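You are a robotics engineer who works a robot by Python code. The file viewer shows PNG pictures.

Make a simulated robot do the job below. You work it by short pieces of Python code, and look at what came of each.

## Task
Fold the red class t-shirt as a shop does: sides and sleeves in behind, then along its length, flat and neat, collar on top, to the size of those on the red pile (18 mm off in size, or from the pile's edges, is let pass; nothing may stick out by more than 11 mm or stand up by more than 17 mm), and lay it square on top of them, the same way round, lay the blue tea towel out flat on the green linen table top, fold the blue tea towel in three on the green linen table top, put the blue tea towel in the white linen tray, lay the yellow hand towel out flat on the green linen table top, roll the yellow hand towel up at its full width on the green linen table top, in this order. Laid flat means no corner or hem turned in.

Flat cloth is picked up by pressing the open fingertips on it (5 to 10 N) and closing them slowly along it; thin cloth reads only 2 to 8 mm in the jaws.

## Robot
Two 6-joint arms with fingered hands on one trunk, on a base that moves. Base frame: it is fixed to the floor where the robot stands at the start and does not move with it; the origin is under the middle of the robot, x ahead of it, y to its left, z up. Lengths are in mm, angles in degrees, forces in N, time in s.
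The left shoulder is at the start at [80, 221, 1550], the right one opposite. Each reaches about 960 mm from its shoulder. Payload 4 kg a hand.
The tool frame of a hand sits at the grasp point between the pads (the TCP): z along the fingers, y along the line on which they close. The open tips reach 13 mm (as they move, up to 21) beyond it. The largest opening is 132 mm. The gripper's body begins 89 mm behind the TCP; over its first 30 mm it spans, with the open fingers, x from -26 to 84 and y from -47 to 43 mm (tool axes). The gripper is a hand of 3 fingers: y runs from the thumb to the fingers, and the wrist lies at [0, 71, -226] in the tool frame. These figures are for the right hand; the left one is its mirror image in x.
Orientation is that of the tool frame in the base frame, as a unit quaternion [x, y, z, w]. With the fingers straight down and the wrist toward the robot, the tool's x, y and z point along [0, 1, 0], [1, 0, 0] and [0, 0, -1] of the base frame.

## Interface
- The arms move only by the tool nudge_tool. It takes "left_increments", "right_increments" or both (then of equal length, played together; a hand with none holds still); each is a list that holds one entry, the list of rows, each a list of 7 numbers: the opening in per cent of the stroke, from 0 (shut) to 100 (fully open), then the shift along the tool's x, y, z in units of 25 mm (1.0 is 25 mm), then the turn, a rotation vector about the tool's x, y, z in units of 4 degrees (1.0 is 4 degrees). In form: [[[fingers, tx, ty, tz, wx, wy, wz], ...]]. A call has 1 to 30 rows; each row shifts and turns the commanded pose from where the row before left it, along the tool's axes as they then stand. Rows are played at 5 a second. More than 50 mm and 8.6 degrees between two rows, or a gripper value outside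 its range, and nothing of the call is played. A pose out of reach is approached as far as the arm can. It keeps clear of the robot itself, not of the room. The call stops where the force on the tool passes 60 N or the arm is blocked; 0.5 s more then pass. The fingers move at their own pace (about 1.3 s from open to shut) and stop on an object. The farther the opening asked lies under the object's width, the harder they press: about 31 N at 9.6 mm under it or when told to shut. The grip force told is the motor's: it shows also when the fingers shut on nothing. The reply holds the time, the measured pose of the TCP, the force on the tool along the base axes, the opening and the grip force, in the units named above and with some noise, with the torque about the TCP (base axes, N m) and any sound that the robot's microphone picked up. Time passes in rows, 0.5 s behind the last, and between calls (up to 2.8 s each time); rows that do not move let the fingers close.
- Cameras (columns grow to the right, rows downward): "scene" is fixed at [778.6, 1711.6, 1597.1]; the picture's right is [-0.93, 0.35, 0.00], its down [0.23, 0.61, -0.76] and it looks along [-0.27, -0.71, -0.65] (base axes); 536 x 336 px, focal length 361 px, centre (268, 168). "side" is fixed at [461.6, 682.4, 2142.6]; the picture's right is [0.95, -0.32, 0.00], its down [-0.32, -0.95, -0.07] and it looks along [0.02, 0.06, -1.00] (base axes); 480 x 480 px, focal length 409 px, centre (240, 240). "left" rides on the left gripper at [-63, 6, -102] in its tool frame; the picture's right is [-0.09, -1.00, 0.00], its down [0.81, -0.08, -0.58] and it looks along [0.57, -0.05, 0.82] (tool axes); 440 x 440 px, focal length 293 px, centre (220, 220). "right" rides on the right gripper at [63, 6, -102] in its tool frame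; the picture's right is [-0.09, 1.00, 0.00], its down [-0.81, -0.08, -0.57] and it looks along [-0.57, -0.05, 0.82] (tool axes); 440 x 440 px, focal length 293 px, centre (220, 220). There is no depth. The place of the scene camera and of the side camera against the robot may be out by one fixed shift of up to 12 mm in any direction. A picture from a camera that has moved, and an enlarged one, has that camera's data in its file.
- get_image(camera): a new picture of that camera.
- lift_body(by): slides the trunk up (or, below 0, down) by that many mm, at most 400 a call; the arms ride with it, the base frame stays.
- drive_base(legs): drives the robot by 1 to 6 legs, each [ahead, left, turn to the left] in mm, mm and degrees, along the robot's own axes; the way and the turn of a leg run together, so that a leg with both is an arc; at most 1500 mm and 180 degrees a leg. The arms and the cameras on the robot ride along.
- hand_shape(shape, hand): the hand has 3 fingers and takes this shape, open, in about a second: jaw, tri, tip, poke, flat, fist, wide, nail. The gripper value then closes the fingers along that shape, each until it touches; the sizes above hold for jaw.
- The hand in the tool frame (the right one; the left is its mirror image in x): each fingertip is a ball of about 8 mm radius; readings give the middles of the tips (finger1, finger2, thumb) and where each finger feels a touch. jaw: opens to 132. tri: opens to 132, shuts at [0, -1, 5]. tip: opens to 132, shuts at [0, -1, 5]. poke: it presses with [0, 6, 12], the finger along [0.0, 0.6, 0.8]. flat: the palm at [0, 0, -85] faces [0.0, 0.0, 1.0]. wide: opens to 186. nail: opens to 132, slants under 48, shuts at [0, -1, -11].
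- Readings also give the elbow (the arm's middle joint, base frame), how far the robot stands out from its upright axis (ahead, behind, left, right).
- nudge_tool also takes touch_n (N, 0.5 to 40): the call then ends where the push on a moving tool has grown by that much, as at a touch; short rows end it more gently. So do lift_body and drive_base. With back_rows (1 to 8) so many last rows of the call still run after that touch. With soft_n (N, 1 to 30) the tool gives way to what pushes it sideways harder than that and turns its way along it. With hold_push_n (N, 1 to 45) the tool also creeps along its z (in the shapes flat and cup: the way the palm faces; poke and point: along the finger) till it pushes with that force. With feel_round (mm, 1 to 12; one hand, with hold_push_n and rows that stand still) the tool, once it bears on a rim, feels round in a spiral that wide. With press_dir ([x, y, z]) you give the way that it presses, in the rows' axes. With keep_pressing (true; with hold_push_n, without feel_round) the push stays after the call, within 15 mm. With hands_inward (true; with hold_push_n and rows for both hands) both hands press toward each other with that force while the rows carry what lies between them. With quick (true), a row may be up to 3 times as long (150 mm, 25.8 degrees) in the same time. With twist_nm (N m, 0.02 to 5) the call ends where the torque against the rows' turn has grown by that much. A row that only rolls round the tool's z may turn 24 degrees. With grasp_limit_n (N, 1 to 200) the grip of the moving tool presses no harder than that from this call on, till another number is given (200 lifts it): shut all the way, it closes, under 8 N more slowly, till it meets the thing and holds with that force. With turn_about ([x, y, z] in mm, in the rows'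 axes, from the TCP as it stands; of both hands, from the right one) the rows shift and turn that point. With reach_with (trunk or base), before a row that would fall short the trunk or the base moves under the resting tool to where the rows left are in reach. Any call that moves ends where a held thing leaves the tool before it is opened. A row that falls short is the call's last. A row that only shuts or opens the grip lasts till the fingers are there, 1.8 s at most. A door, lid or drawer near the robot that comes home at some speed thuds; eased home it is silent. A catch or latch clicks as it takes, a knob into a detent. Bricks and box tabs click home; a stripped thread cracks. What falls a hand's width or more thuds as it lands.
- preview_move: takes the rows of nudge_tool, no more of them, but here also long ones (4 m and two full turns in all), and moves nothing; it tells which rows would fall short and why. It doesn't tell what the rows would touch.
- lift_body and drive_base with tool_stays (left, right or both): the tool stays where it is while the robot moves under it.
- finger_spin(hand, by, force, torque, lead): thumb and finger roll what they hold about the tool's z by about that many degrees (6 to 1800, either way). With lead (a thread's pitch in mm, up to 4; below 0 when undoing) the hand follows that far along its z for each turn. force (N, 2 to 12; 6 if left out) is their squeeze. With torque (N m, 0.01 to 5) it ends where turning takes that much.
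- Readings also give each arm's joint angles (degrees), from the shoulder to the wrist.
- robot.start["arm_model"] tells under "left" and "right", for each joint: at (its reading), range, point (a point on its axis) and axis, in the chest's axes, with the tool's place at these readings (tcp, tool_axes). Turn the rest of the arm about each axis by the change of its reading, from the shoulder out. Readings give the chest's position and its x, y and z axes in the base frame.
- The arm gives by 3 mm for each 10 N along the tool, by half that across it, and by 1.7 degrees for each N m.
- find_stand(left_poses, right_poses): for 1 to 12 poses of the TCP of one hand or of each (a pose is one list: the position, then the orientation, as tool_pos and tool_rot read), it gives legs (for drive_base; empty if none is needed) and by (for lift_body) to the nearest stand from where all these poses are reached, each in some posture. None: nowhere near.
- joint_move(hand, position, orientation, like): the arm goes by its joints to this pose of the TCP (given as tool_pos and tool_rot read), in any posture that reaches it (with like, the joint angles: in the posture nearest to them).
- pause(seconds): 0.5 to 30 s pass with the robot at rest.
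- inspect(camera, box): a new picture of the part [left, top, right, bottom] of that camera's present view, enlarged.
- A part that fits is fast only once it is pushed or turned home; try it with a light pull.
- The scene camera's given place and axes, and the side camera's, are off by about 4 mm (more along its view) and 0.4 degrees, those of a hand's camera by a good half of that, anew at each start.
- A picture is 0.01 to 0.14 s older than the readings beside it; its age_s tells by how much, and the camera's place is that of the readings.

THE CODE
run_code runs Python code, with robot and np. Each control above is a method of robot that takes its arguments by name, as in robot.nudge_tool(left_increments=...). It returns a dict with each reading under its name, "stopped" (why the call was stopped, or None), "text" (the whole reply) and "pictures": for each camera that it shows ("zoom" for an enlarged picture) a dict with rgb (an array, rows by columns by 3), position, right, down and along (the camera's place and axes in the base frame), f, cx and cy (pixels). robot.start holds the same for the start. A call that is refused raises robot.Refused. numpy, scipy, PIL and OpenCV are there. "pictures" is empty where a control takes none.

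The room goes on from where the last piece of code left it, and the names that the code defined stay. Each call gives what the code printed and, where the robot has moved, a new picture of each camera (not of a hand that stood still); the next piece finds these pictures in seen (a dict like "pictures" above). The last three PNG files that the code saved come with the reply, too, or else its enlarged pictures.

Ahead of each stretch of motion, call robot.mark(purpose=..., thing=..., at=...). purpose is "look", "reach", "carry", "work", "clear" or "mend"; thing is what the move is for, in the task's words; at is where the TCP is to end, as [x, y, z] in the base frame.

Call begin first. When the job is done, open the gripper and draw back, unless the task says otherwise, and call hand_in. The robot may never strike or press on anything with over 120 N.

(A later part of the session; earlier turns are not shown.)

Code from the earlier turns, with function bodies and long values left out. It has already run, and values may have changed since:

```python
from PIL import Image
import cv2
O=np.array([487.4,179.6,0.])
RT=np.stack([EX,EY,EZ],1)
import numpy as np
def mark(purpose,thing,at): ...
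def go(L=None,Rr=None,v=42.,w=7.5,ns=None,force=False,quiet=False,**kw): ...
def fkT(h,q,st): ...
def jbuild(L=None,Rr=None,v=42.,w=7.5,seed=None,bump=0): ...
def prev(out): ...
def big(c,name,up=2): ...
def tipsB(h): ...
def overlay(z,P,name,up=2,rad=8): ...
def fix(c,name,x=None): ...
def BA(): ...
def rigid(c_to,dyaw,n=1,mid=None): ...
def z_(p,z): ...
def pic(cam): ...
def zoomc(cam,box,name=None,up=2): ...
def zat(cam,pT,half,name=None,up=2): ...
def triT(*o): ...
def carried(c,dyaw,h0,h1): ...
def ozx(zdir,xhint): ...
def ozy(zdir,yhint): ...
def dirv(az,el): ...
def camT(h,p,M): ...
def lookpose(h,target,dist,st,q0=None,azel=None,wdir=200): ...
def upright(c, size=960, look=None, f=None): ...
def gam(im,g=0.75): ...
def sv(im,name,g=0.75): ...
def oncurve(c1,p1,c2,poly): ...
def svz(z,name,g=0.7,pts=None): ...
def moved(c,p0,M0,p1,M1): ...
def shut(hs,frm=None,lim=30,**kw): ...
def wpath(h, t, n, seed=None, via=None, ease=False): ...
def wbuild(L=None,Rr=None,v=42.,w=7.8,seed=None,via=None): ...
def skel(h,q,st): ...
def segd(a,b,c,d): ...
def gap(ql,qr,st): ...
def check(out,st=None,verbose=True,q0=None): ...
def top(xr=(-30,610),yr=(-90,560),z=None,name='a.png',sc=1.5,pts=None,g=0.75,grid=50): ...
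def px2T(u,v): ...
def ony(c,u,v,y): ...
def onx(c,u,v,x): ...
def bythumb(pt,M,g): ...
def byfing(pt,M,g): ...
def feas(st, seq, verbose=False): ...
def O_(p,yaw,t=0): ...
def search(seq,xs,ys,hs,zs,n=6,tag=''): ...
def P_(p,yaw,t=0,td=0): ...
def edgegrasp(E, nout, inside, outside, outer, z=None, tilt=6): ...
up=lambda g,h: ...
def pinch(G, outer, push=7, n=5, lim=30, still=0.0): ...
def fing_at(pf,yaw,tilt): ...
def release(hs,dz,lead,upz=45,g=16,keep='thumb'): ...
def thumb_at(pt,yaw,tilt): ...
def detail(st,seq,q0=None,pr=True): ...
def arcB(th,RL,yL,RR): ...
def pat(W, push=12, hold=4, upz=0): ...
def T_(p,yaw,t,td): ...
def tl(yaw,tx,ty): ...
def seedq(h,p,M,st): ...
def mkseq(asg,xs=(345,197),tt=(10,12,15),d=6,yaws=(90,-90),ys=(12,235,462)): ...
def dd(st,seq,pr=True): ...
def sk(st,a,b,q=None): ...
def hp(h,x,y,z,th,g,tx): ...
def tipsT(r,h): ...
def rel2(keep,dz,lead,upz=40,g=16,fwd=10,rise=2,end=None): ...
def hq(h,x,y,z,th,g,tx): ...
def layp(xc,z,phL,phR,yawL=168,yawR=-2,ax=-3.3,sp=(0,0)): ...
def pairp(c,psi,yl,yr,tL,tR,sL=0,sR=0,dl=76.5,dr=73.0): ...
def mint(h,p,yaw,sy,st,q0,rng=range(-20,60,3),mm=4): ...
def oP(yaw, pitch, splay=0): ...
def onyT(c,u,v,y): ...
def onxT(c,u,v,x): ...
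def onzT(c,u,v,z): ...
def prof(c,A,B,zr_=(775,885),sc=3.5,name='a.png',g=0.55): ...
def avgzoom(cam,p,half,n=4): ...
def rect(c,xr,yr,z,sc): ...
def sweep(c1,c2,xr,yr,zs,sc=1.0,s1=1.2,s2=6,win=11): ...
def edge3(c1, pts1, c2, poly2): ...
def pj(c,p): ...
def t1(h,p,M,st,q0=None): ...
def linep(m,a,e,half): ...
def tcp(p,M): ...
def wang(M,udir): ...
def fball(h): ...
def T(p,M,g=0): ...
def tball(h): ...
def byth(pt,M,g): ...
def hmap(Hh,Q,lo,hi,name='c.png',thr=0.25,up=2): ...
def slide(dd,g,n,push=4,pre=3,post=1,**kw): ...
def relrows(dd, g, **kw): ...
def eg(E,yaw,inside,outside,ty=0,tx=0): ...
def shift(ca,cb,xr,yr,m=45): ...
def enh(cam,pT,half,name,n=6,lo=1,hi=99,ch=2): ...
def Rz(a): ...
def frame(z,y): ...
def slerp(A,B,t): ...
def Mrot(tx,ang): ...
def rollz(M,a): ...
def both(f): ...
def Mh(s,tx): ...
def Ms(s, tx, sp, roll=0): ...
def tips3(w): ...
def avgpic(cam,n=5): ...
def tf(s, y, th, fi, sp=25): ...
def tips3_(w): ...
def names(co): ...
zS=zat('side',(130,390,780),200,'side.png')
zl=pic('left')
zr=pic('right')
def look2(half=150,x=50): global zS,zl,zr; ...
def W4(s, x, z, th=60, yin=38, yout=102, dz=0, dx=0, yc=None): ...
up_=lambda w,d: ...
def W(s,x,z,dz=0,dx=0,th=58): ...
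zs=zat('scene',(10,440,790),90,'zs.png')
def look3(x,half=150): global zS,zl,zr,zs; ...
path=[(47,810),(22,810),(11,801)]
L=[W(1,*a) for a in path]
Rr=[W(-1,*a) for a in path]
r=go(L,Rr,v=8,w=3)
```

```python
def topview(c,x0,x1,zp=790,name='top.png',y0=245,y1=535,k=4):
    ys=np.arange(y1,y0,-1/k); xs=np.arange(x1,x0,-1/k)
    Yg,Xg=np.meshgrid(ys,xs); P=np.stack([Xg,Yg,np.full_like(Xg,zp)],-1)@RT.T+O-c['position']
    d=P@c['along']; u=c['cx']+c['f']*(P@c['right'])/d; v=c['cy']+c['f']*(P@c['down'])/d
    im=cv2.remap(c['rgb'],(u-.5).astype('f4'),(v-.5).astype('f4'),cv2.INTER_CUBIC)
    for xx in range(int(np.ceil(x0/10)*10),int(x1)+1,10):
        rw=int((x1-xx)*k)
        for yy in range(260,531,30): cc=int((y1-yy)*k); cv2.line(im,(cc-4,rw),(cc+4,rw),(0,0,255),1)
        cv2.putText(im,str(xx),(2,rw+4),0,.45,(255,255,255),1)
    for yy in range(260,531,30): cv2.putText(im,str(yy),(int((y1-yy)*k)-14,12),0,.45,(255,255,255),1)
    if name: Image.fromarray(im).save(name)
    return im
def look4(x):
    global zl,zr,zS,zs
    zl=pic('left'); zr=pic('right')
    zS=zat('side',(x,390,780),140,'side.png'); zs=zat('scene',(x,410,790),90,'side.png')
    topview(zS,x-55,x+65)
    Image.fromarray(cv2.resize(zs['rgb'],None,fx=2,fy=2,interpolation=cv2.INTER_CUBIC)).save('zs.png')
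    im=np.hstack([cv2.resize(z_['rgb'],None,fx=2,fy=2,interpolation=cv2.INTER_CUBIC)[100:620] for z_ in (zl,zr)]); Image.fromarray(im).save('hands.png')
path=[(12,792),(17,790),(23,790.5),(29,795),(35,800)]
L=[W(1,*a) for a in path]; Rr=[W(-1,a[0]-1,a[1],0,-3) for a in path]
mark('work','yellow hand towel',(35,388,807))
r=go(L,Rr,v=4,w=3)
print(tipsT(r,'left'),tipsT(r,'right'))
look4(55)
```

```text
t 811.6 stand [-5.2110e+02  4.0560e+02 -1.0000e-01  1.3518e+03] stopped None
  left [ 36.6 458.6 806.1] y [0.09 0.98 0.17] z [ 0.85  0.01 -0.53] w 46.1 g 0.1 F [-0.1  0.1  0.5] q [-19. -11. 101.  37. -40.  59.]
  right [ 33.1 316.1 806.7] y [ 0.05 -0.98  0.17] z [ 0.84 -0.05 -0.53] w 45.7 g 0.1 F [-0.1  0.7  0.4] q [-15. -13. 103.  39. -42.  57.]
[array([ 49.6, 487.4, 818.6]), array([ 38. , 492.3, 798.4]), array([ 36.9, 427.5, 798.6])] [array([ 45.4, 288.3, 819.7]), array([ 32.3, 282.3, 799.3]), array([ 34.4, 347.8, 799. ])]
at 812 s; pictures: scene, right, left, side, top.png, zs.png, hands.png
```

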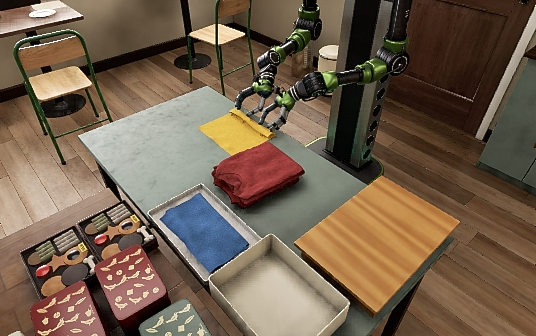

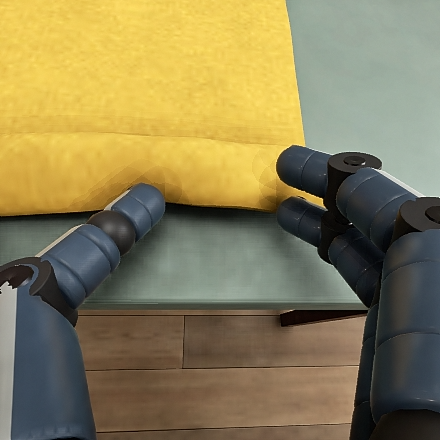

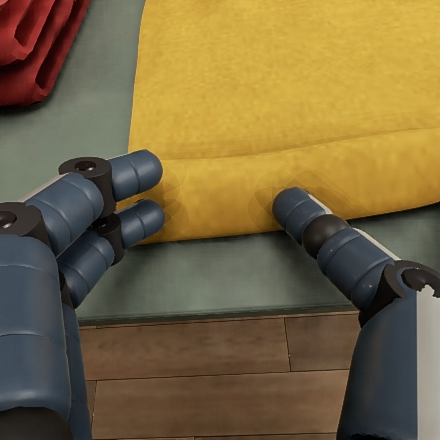

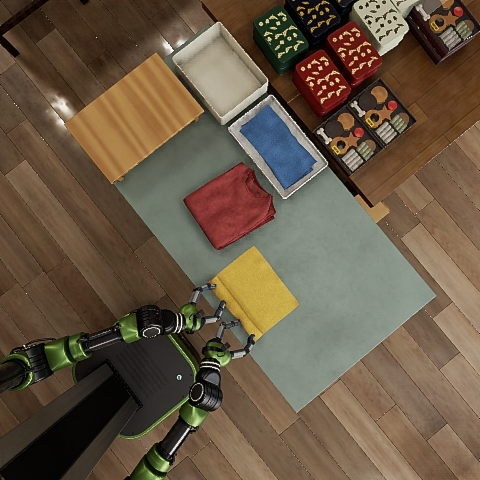

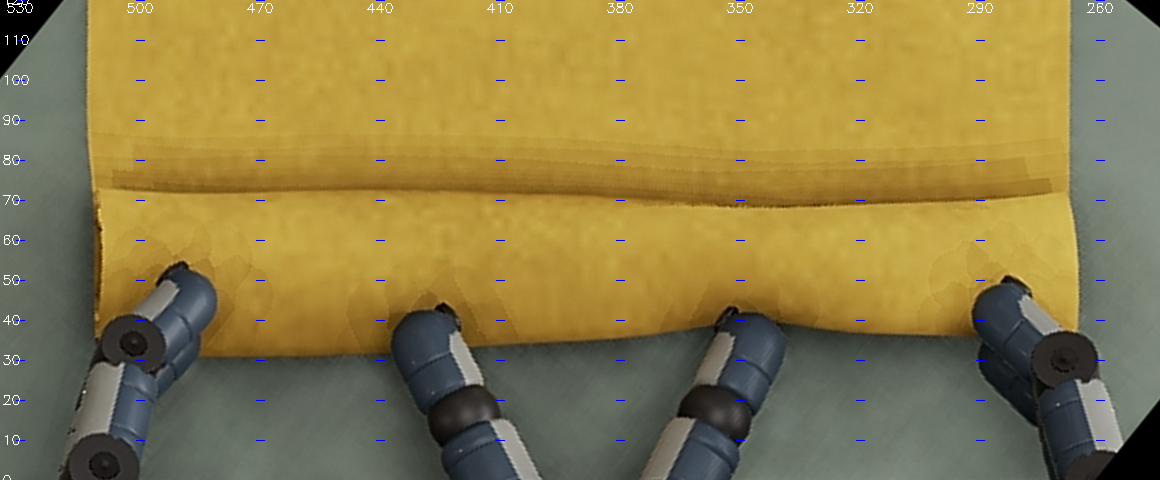

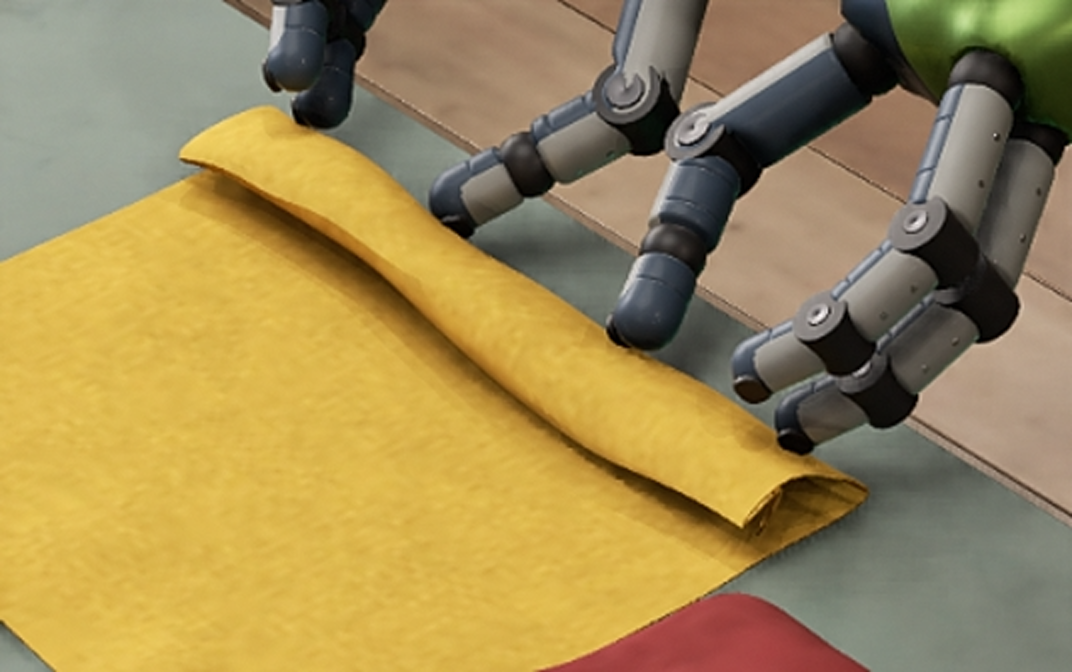

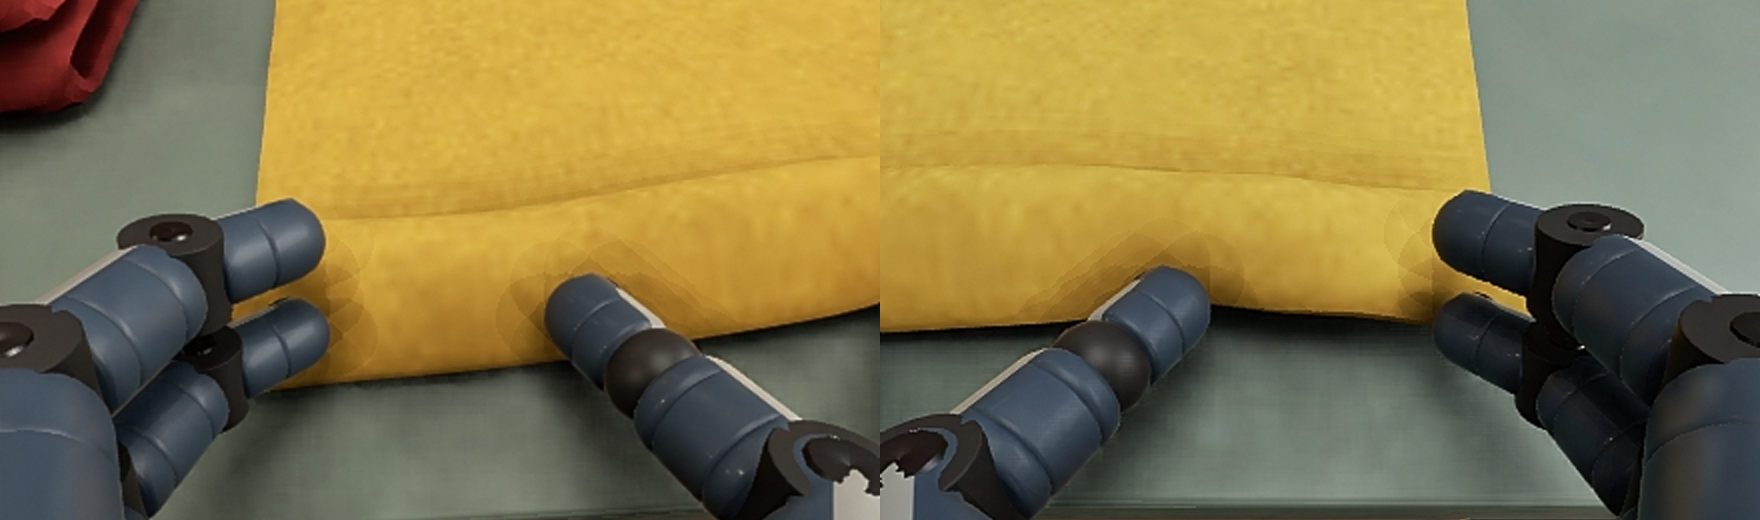

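```python
def endview(x,yp=511,name='end.png',k=10,hw=45):
    c=zat('scene',(x,yp,790),42,'end.png')
    xs=np.arange(x-hw,x+hw,1/k); zs_=np.arange(825,770,-1/k); Xg,Zg=np.meshgrid(xs,zs_)
    P=np.stack([Xg,np.full_like(Xg,yp),Zg],-1)@RT.T+O-c['position']
    d=P@c['along']; u=c['cx']+c['f']*(P@c['right'])/d; v=c['cy']+c['f']*(P@c['down'])/d
    im=gam(cv2.remap(c['rgb'],(u-.5).astype('f4'),(v-.5).astype('f4'),cv2.INTER_CUBIC),0.75).copy()
    for xx in range(int(np.ceil((x-hw)/10)*10),int(x+hw),10):
        cc=int((xx-x+hw)*k); cv2.putText(im,str(xx),(cc-10,14),0,.5,(255,255,255),1)
        for zz in range(780,821,10): cv2.circle(im,(cc,int((825-zz)*k)),2,(0,0,255),-1)
    Image.fromarray(im).save(name); return c
_=endview(55)
```

```text
at 812 s; pictures: end.png
```

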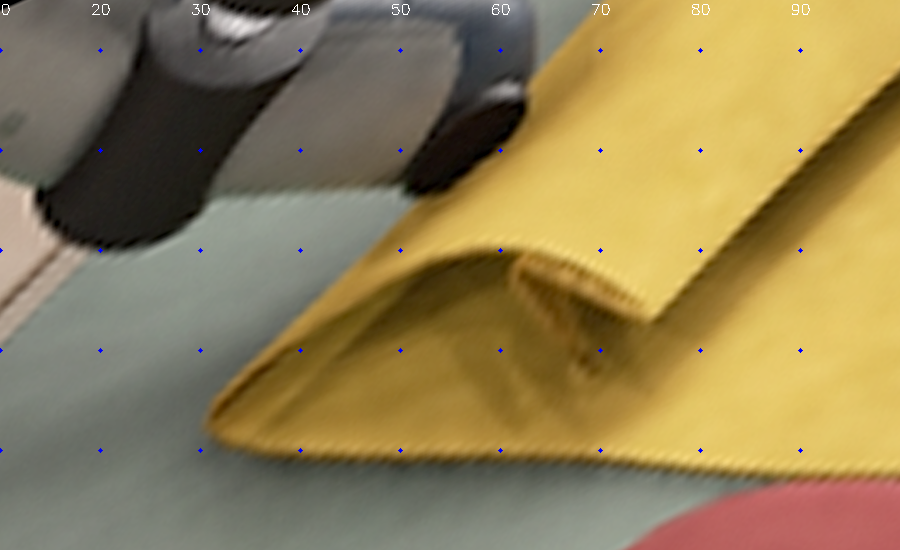

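```python
path=[(36,810,52),(58,815,42),(81,810,35)]
L=[W(1,x,z,0,0,th) for x,z,th in path]; Rr=[W(-1,x-2,z,0,0,th) for x,z,th in path]
path2=[(79,800,35),(75,795,35),(68,792.5,35),(62,792.5,35)]
L+=[W(1,x,z,0,0,th) for x,z,th in path2]; Rr+=[W(-1,x-3,z,0,0,th) for x,z,th in path2]
mark('work','yellow hand towel',(62,388,800))
r=go(L,Rr,ns=[3,4,4,3,2,2,2])
print(tipsT(r,'left'),tipsT(r,'right'))
look4(50); _=endview(50,name='zs.png')
```

```text
t 816.0 stand [-5.211e+02  4.056e+02 -1.000e-01  1.352e+03] stopped None
  left [ 62.5 460.6 801.4] y [0.14 0.98 0.12] z [ 0.57  0.02 -0.82] w 46.1 g 0.1 F [-0.4 -0.2 -0.2] q [-14.   2.  97.  33. -68.  77.]
  right [ 61.4 316.5 799.5] y [ 0.15 -0.98  0.12] z [ 0.58 -0.02 -0.82] w 45.7 g 0.0 F [ 0.6 -0.5  0.7] q [-10.   1.  98.  35. -70.  74.]
[array([ 79.1, 489.6, 807.6]), array([ 60.4, 494.2, 793.6]), array([ 60.2, 429.4, 794.5])] [array([ 78.7, 289.1, 806.3]), array([ 59.1, 282.6, 792.3]), array([ 58.5, 348.2, 792.4])]
at 816 s; pictures: scene, right, left, side, hands.png, end.png, zs.png
```

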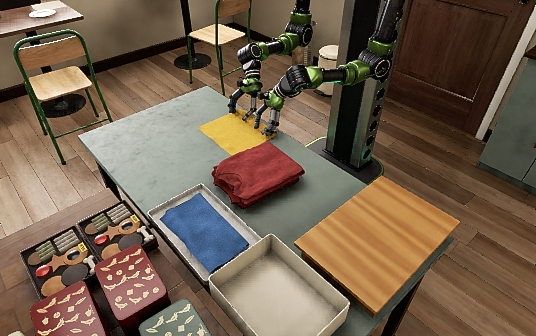

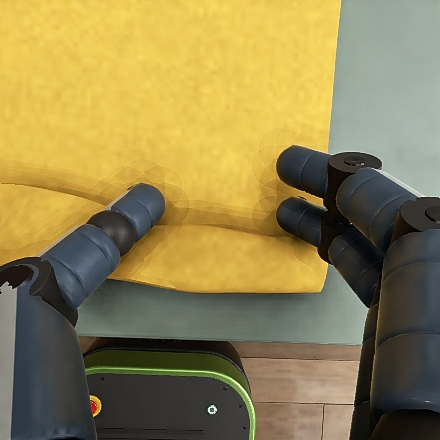

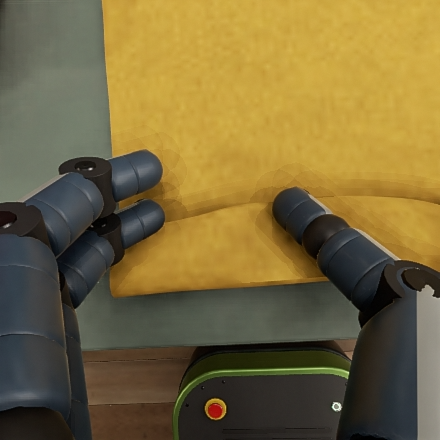

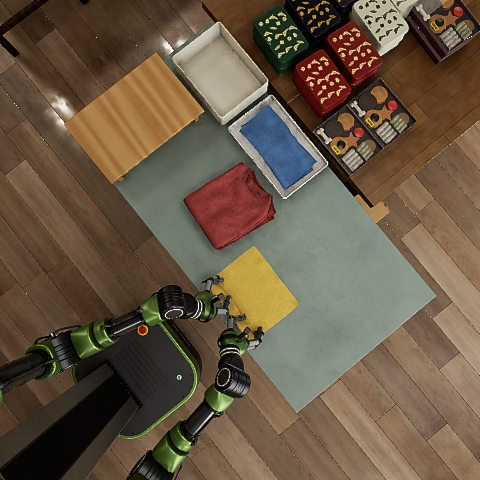

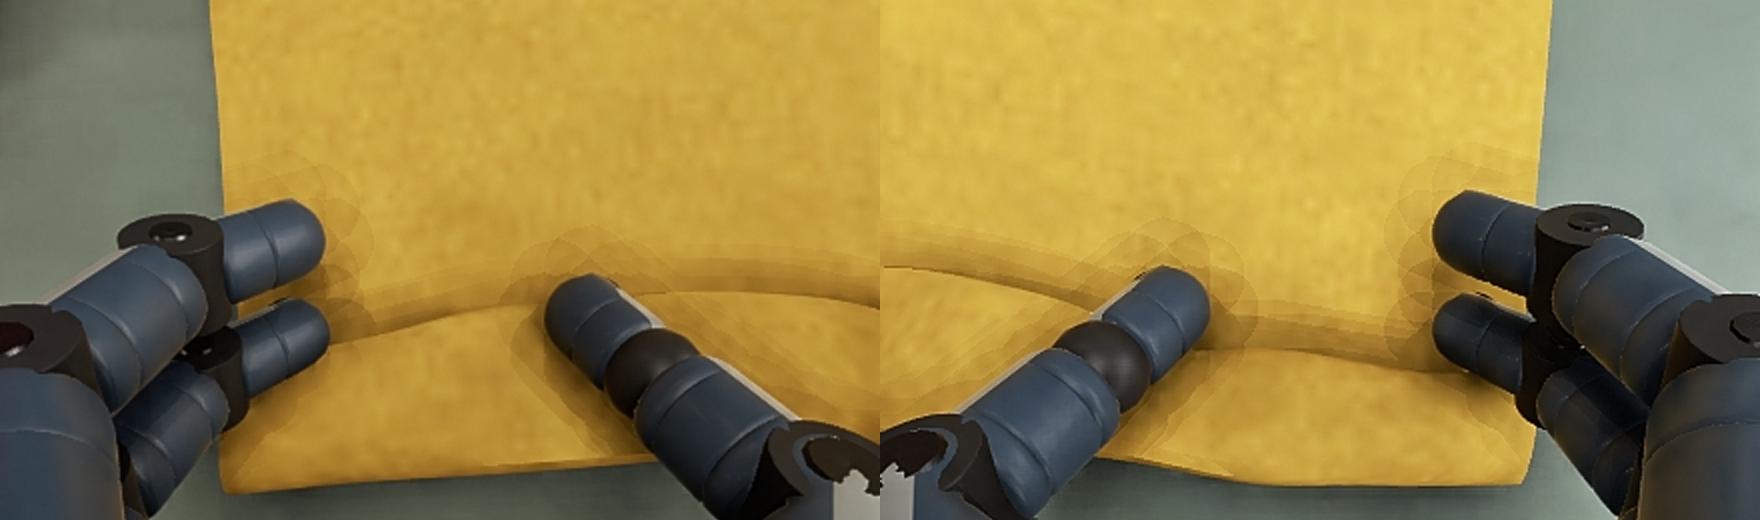

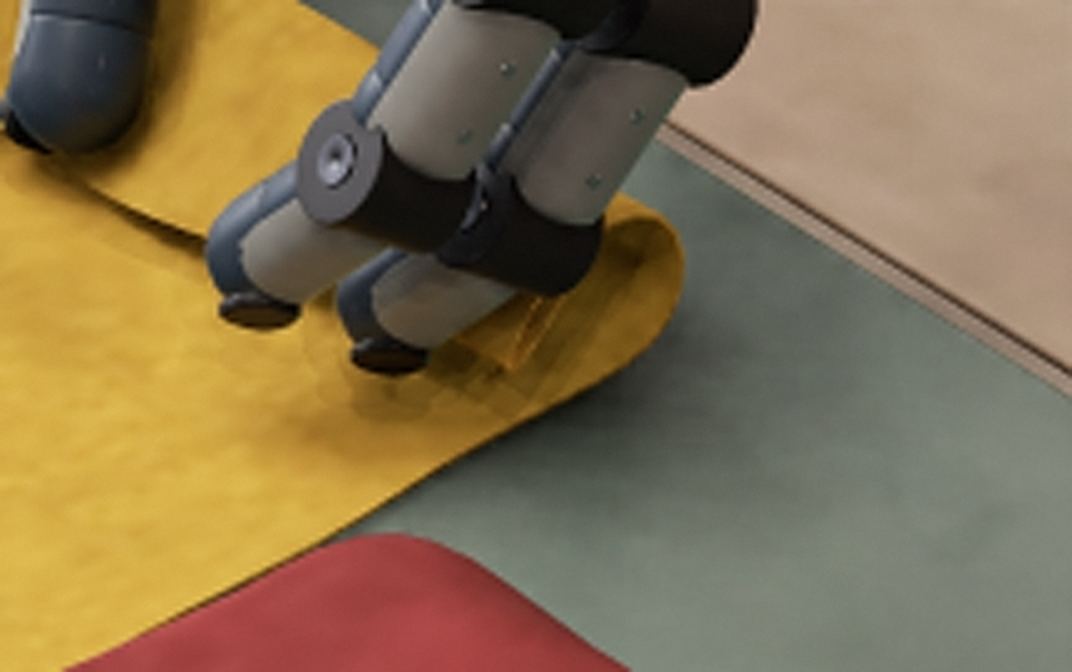

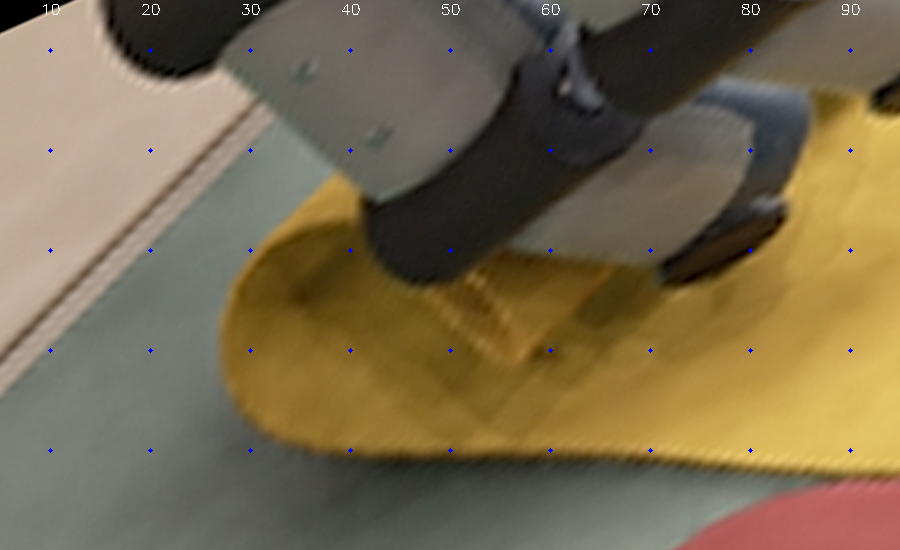

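```python
topview(zS,-5,115); zs=zat('scene',(50,400,790),90,'zs.png')
for uv in [(330,445),(420,420),(500,404),(700,393),(800,393),(870,403)]: print('L front',onzT(zl,*uv,788))
for uv in [(5,365),(100,375),(200,398),(330,448),(420,450),(540,472)]: print('R front',onzT(zr,*uv,788))
for uv in [(228,592),(400,575),(640,563)]: print('L rear',onzT(zl,*uv,792))
for uv in [(230,560),(380,585),(640,585)]: print('R rear',onzT(zr,*uv,792))
```

```text
L front [ 58.5 486.9 788. ]
L front [ 62.8 465.6 788. ]
L front [ 65.1 447.2 788. ]
L front [ 64.2 403.1 788. ]
L front [ 62.6 381.9 788. ]
L front [ 59.4 367.4 788. ]
R front [ 64.7 409.9 788. ]
R front [ 64.1 390.4 788. ]
R front [ 60.7 369.2 788. ]
R front [ 51.7 340.6 788. ]
R front [ 52.6 320.8 788. ]
R front [ 49.5 293.3 788. ]
L rear [ 26.8 511.7 792. ]
L rear [ 28.5 472.1 792. ]
L rear [ 28.3 419.6 792. ]
R rear [ 26.8 359.4 792. ]
R rear [ 23.1 327.5 792. ]
R rear [ 26.1 270.2 792. ]
at 816 s; pictures: top.png, zs.png
```

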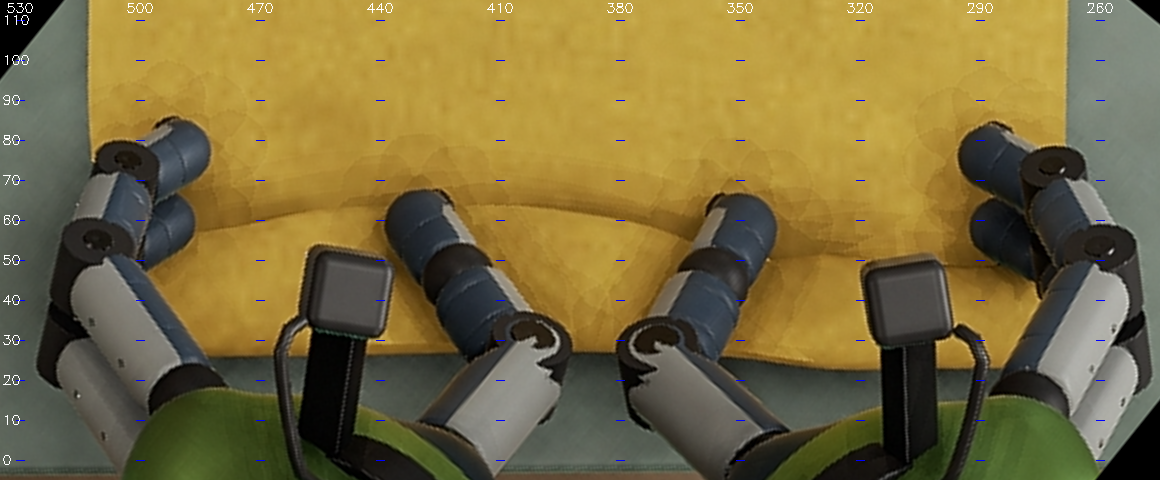

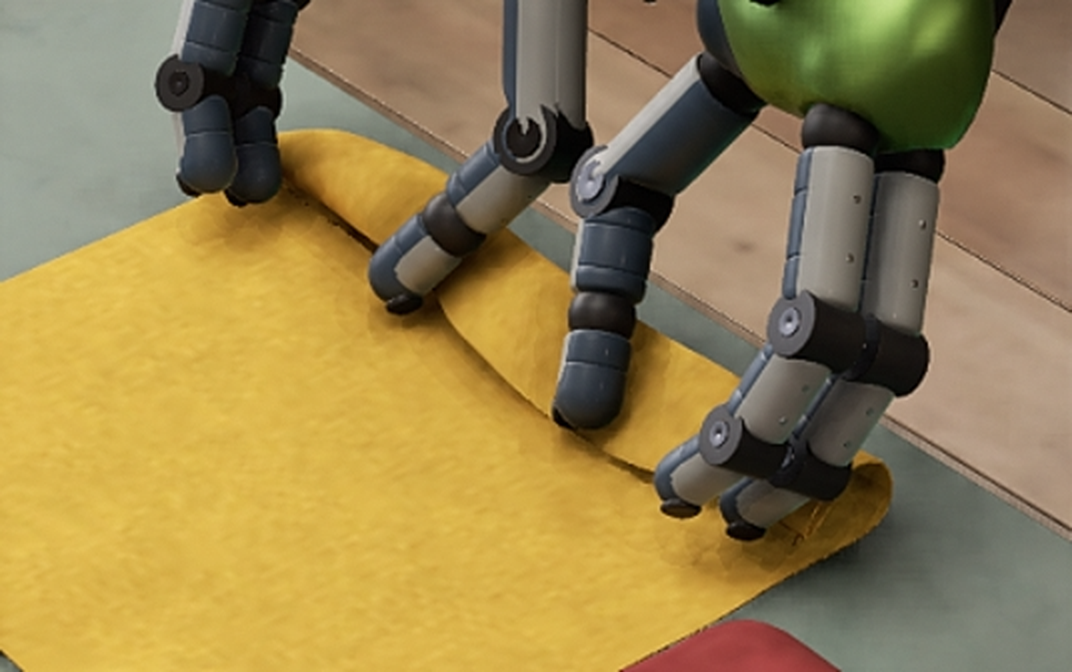

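```python
L=[W(1,x,z,-1,0,33) for x,z in [(62,798),(75,797),(77,790.5),(68,790.3),(61,790.5)]]
mark('work','yellow hand towel',(61,460,798))
r=go(L,None,ns=[1,3,2,3,3])
print(tipsT(r,'left'),tipsT(r,'right'))
look4(50)
```

```text
t 818.7 stand [-5.211e+02  4.056e+02 -1.000e-01  1.352e+03] stopped None
  left [ 65.5 458.1 797.7] y [0.15 0.98 0.1 ] z [ 0.55  0.   -0.84] w 45.8 g 0.0 F [ 2.4 -1.1  4.3] q [-14.   3.  96.  35. -69.  78.]
  right [ 62.3 318.2 798.9] y [ 0.15 -0.98  0.12] z [ 0.58 -0.02 -0.82] w 45.7 g 0.0 F [ 0.  -0.4  0.3] q [-10.   1.  98.  35. -70.  74.]
[array([ 82.3, 487.2, 803. ]), array([ 63.2, 491.6, 789.5]), array([ 63. , 426.8, 791.4])] [array([ 79.7, 290.9, 805.7]), array([ 60.1, 284.4, 791.7]), array([ 59.4, 350. , 791.8])]
at 819 s; pictures: scene, side, top.png, zs.png, hands.png
```

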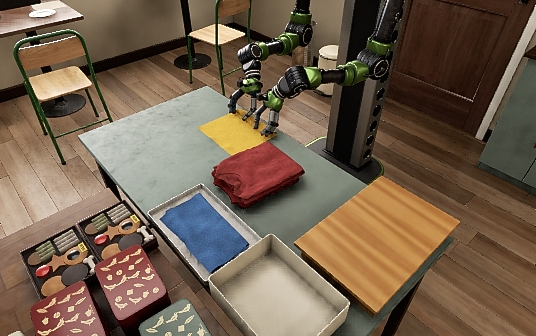

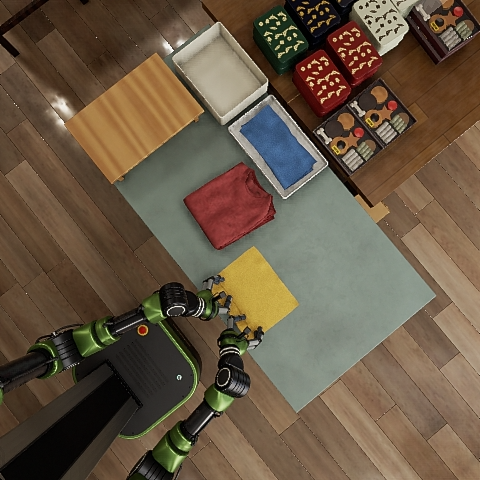

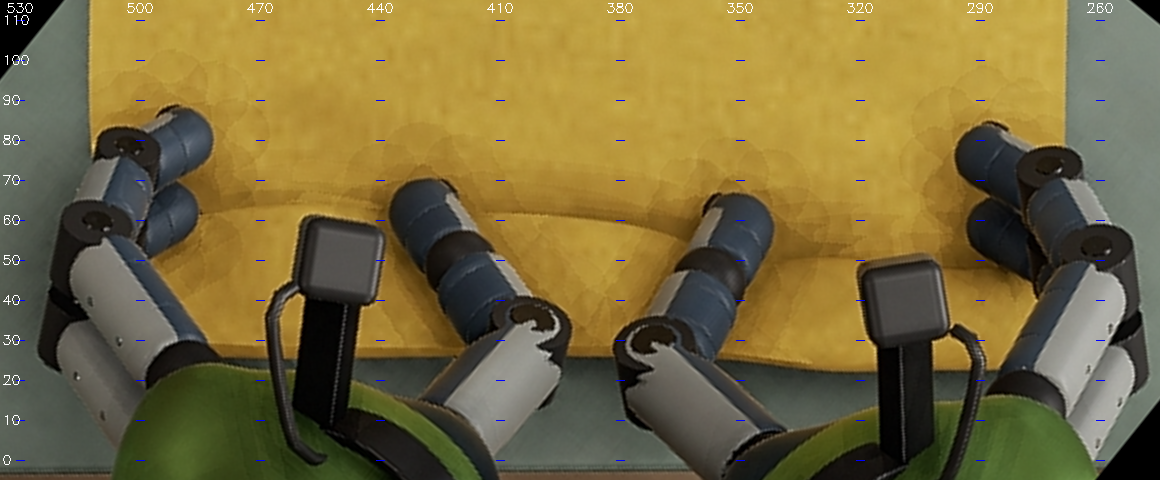

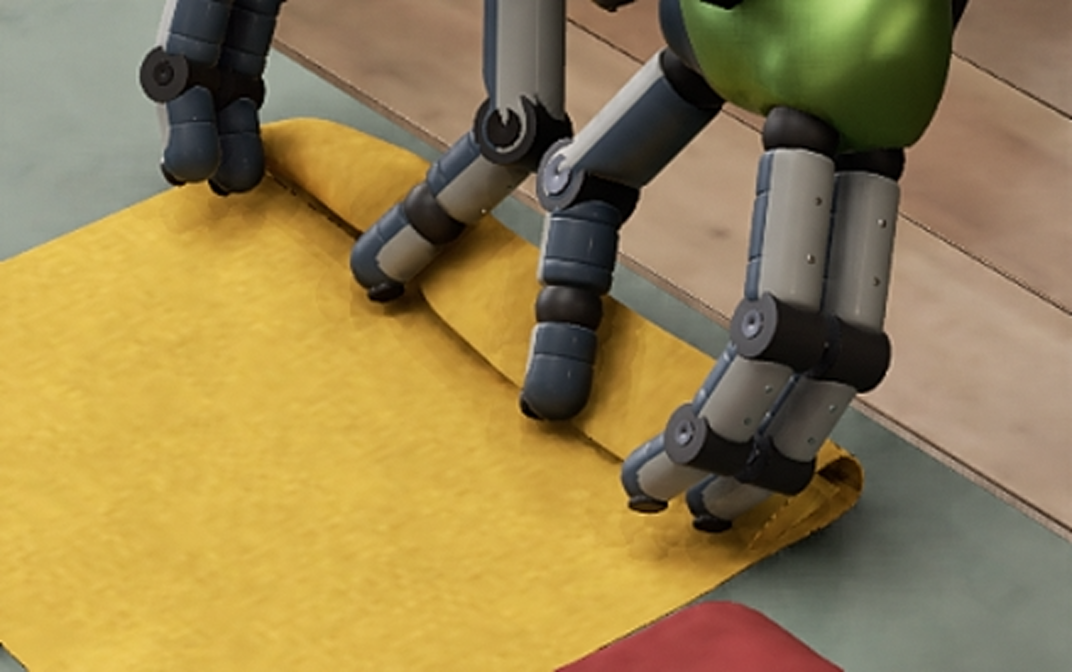

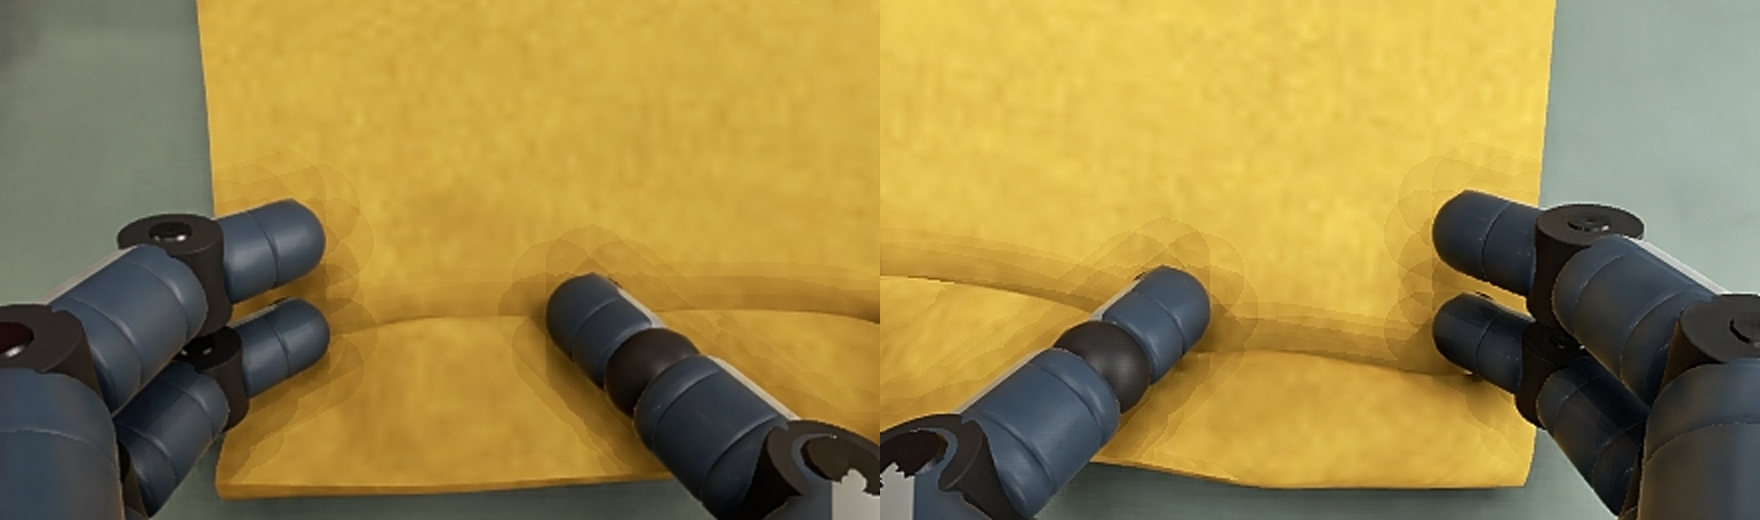

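```python
path=[(65,800,35),(62,815,40),(25,816,52),(10,802,58)]
L=[W(1,x,z,0,0,th) for x,z,th in path]; Rr=[W(-1,x-2,z,0,0,th) for x,z,th in path]
mark('reach','yellow hand towel',(10,388,808))
r=go(L,Rr,ns=[2,2,4,3])
print(tipsT(r,'left'),tipsT(r,'right'))
def look5(x):
    global zl,zr,zS,zs
    zl=pic('left'); zr=pic('right')
    zS=zat('side',(x,390,780),140,'top.png'); zs=zat('scene',(x,410,790),90,'top.png')
    endview(x,name='end.png'); e=np.array(Image.open('end.png'))
    a=topview(zS,x-55,x+65,name=None)
    b=np.hstack([cv2.resize(zs['rgb'],None,fx=550/336,fy=550/336,interpolation=cv2.INTER_CUBIC)[:550],e[:550,:,:3]])
    Image.fromarray(a).save('top.png'); Image.fromarray(b).save('end.png')
    im=np.hstack([cv2.resize(z_['rgb'],None,fx=2,fy=2,interpolation=cv2.INTER_CUBIC)[100:620] for z_ in (zl,zr)]); Image.fromarray(im).save('hands.png')
look5(45)
```

```text
t 821.5 stand [-5.2110e+02  4.0560e+02 -1.0000e-01  1.3507e+03] stopped None
  left [  6.3 461.3 809.3] y [0.09 0.98 0.17] z [ 0.85  0.01 -0.53] w 45.5 g 0.2 F [ 0.1  0.2 -0.1] q [-20. -15. 105.  36. -40.  61.]
  right [  7.9 317.3 809.3] y [ 0.09 -0.98  0.17] z [ 0.85 -0.02 -0.53] w 45.7 g 0.1 F [ 0.2 -0.8  0.1] q [-15. -16. 106.  41. -43.  54.]
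[array([ 19.4, 490.1, 821.7]), array([  7.6, 495. , 801.6]), array([  7.8, 428.7, 801. ])] [array([ 21.3, 289.9, 822.3]), array([  8.6, 283.4, 801.9]), array([  7.9, 349. , 801.6])]
at 822 s; pictures: scene, right, left, side, top.png, end.png, hands.png
```

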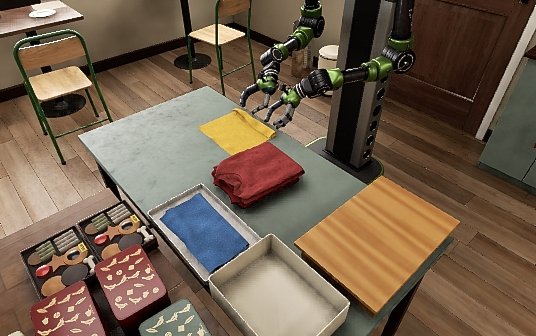

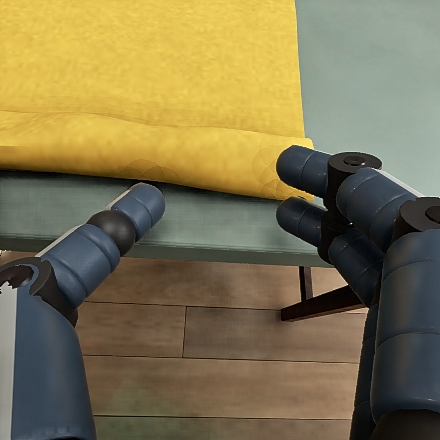

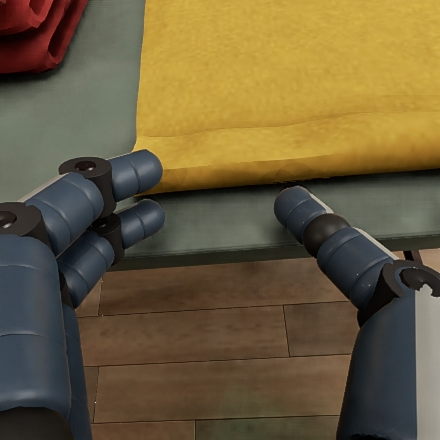

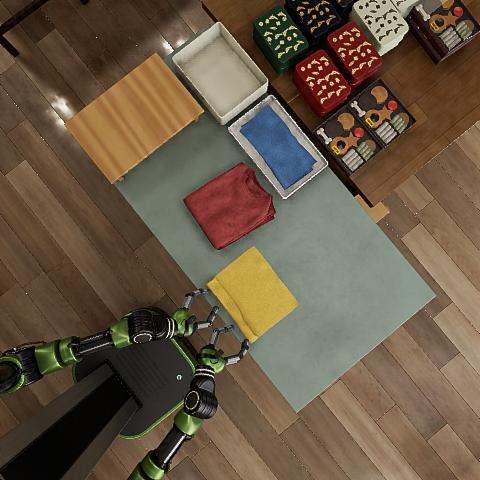

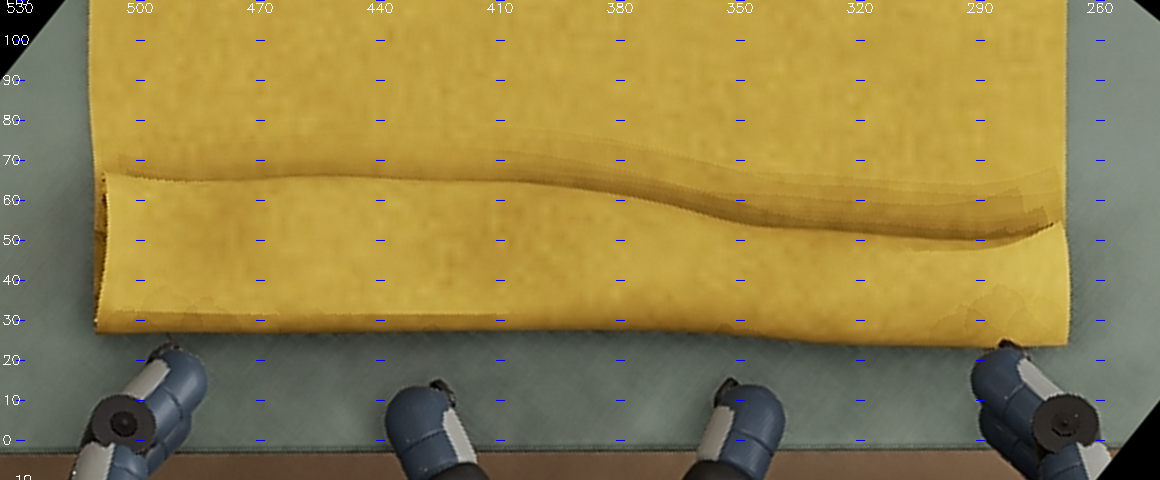

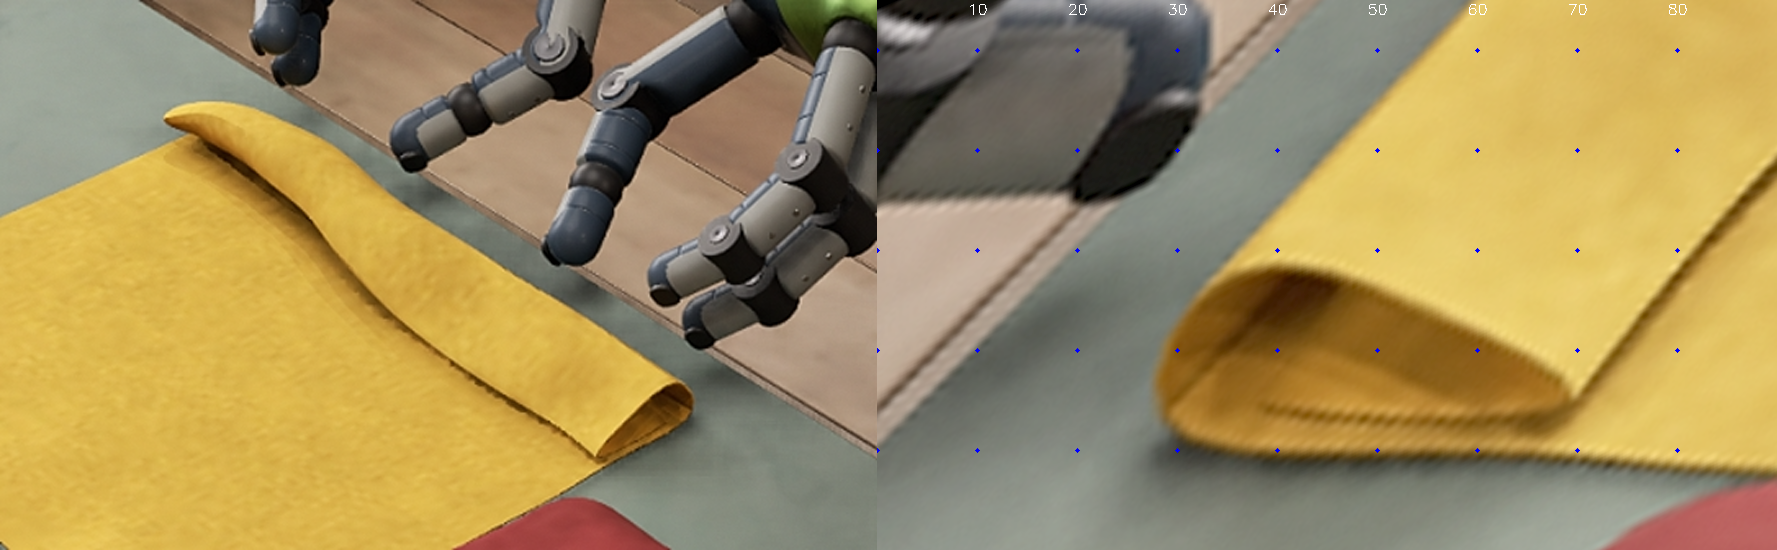

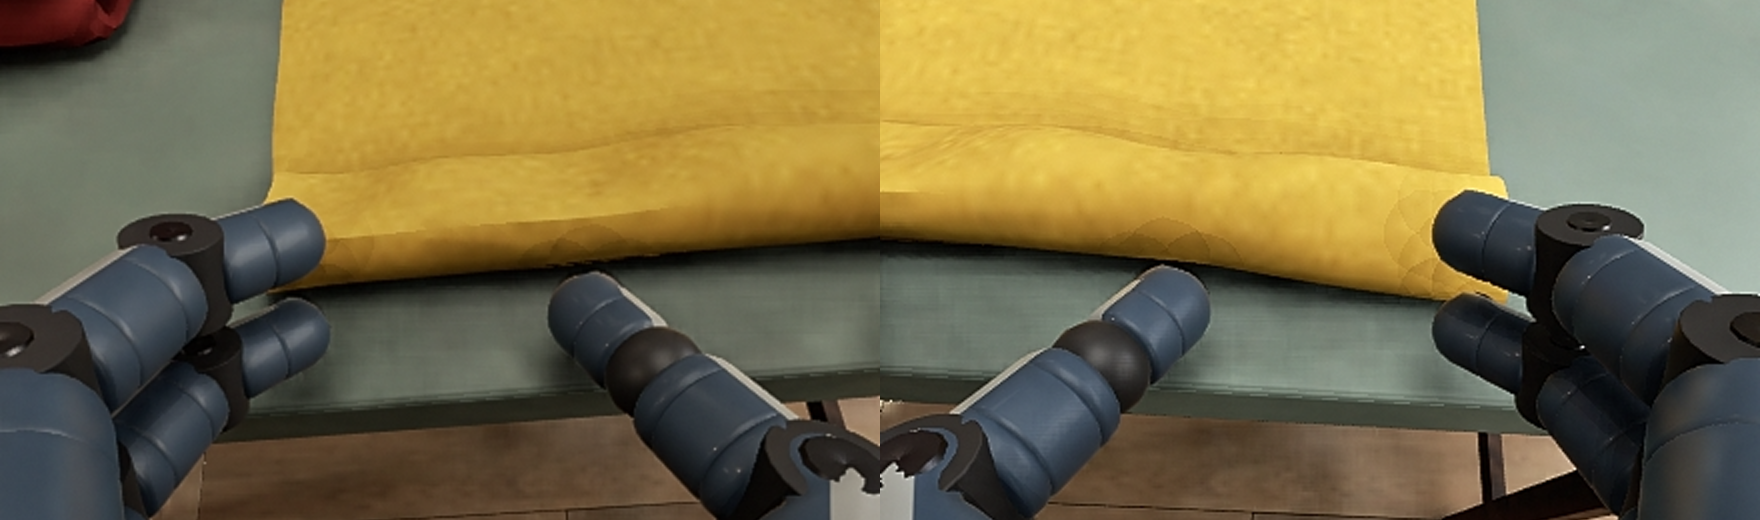

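```python
path=[(12,792),(18,790),(24,791.5),(29,797),(36,802.5),(47,806)]
L=[W(1,*a) for a in path]; Rr=[W(-1,a[0]-1,a[1],0,-2) for a in path]
mark('work','yellow hand towel',(47,388,812))
r=go(L,Rr,v=4,w=3)
print(tipsT(r,'left'),tipsT(r,'right'))
look5(60)
```

```text
t 825.0 stand [-5.2110e+02  4.0560e+02 -1.0000e-01  1.3518e+03] stopped None
  left [ 47.1 461.6 813. ] y [0.09 0.98 0.17] z [ 0.85  0.01 -0.53] w 47.3 g 0.0 F [ 0.2 -0.2 -0.3] q [-18. -10. 101.  38. -42.  59.]
  right [ 43.3 315.7 814.1] y [ 0.06 -0.98  0.17] z [ 0.84 -0.04 -0.53] w 45.7 g 0.0 F [-0.4 -0.4 -0.3] q [-14. -11. 103.  39. -44.  56.]
[array([ 60.2, 490.5, 825.2]), array([ 48.4, 495.3, 805.1]), array([ 47. , 429.9, 806.1])] [array([ 55.9, 288. , 827. ]), array([ 42.9, 281.9, 806.6]), array([ 44.2, 347.5, 806.5])]
at 825 s; pictures: scene, right, left, side, top.png, end.png, hands.png
```

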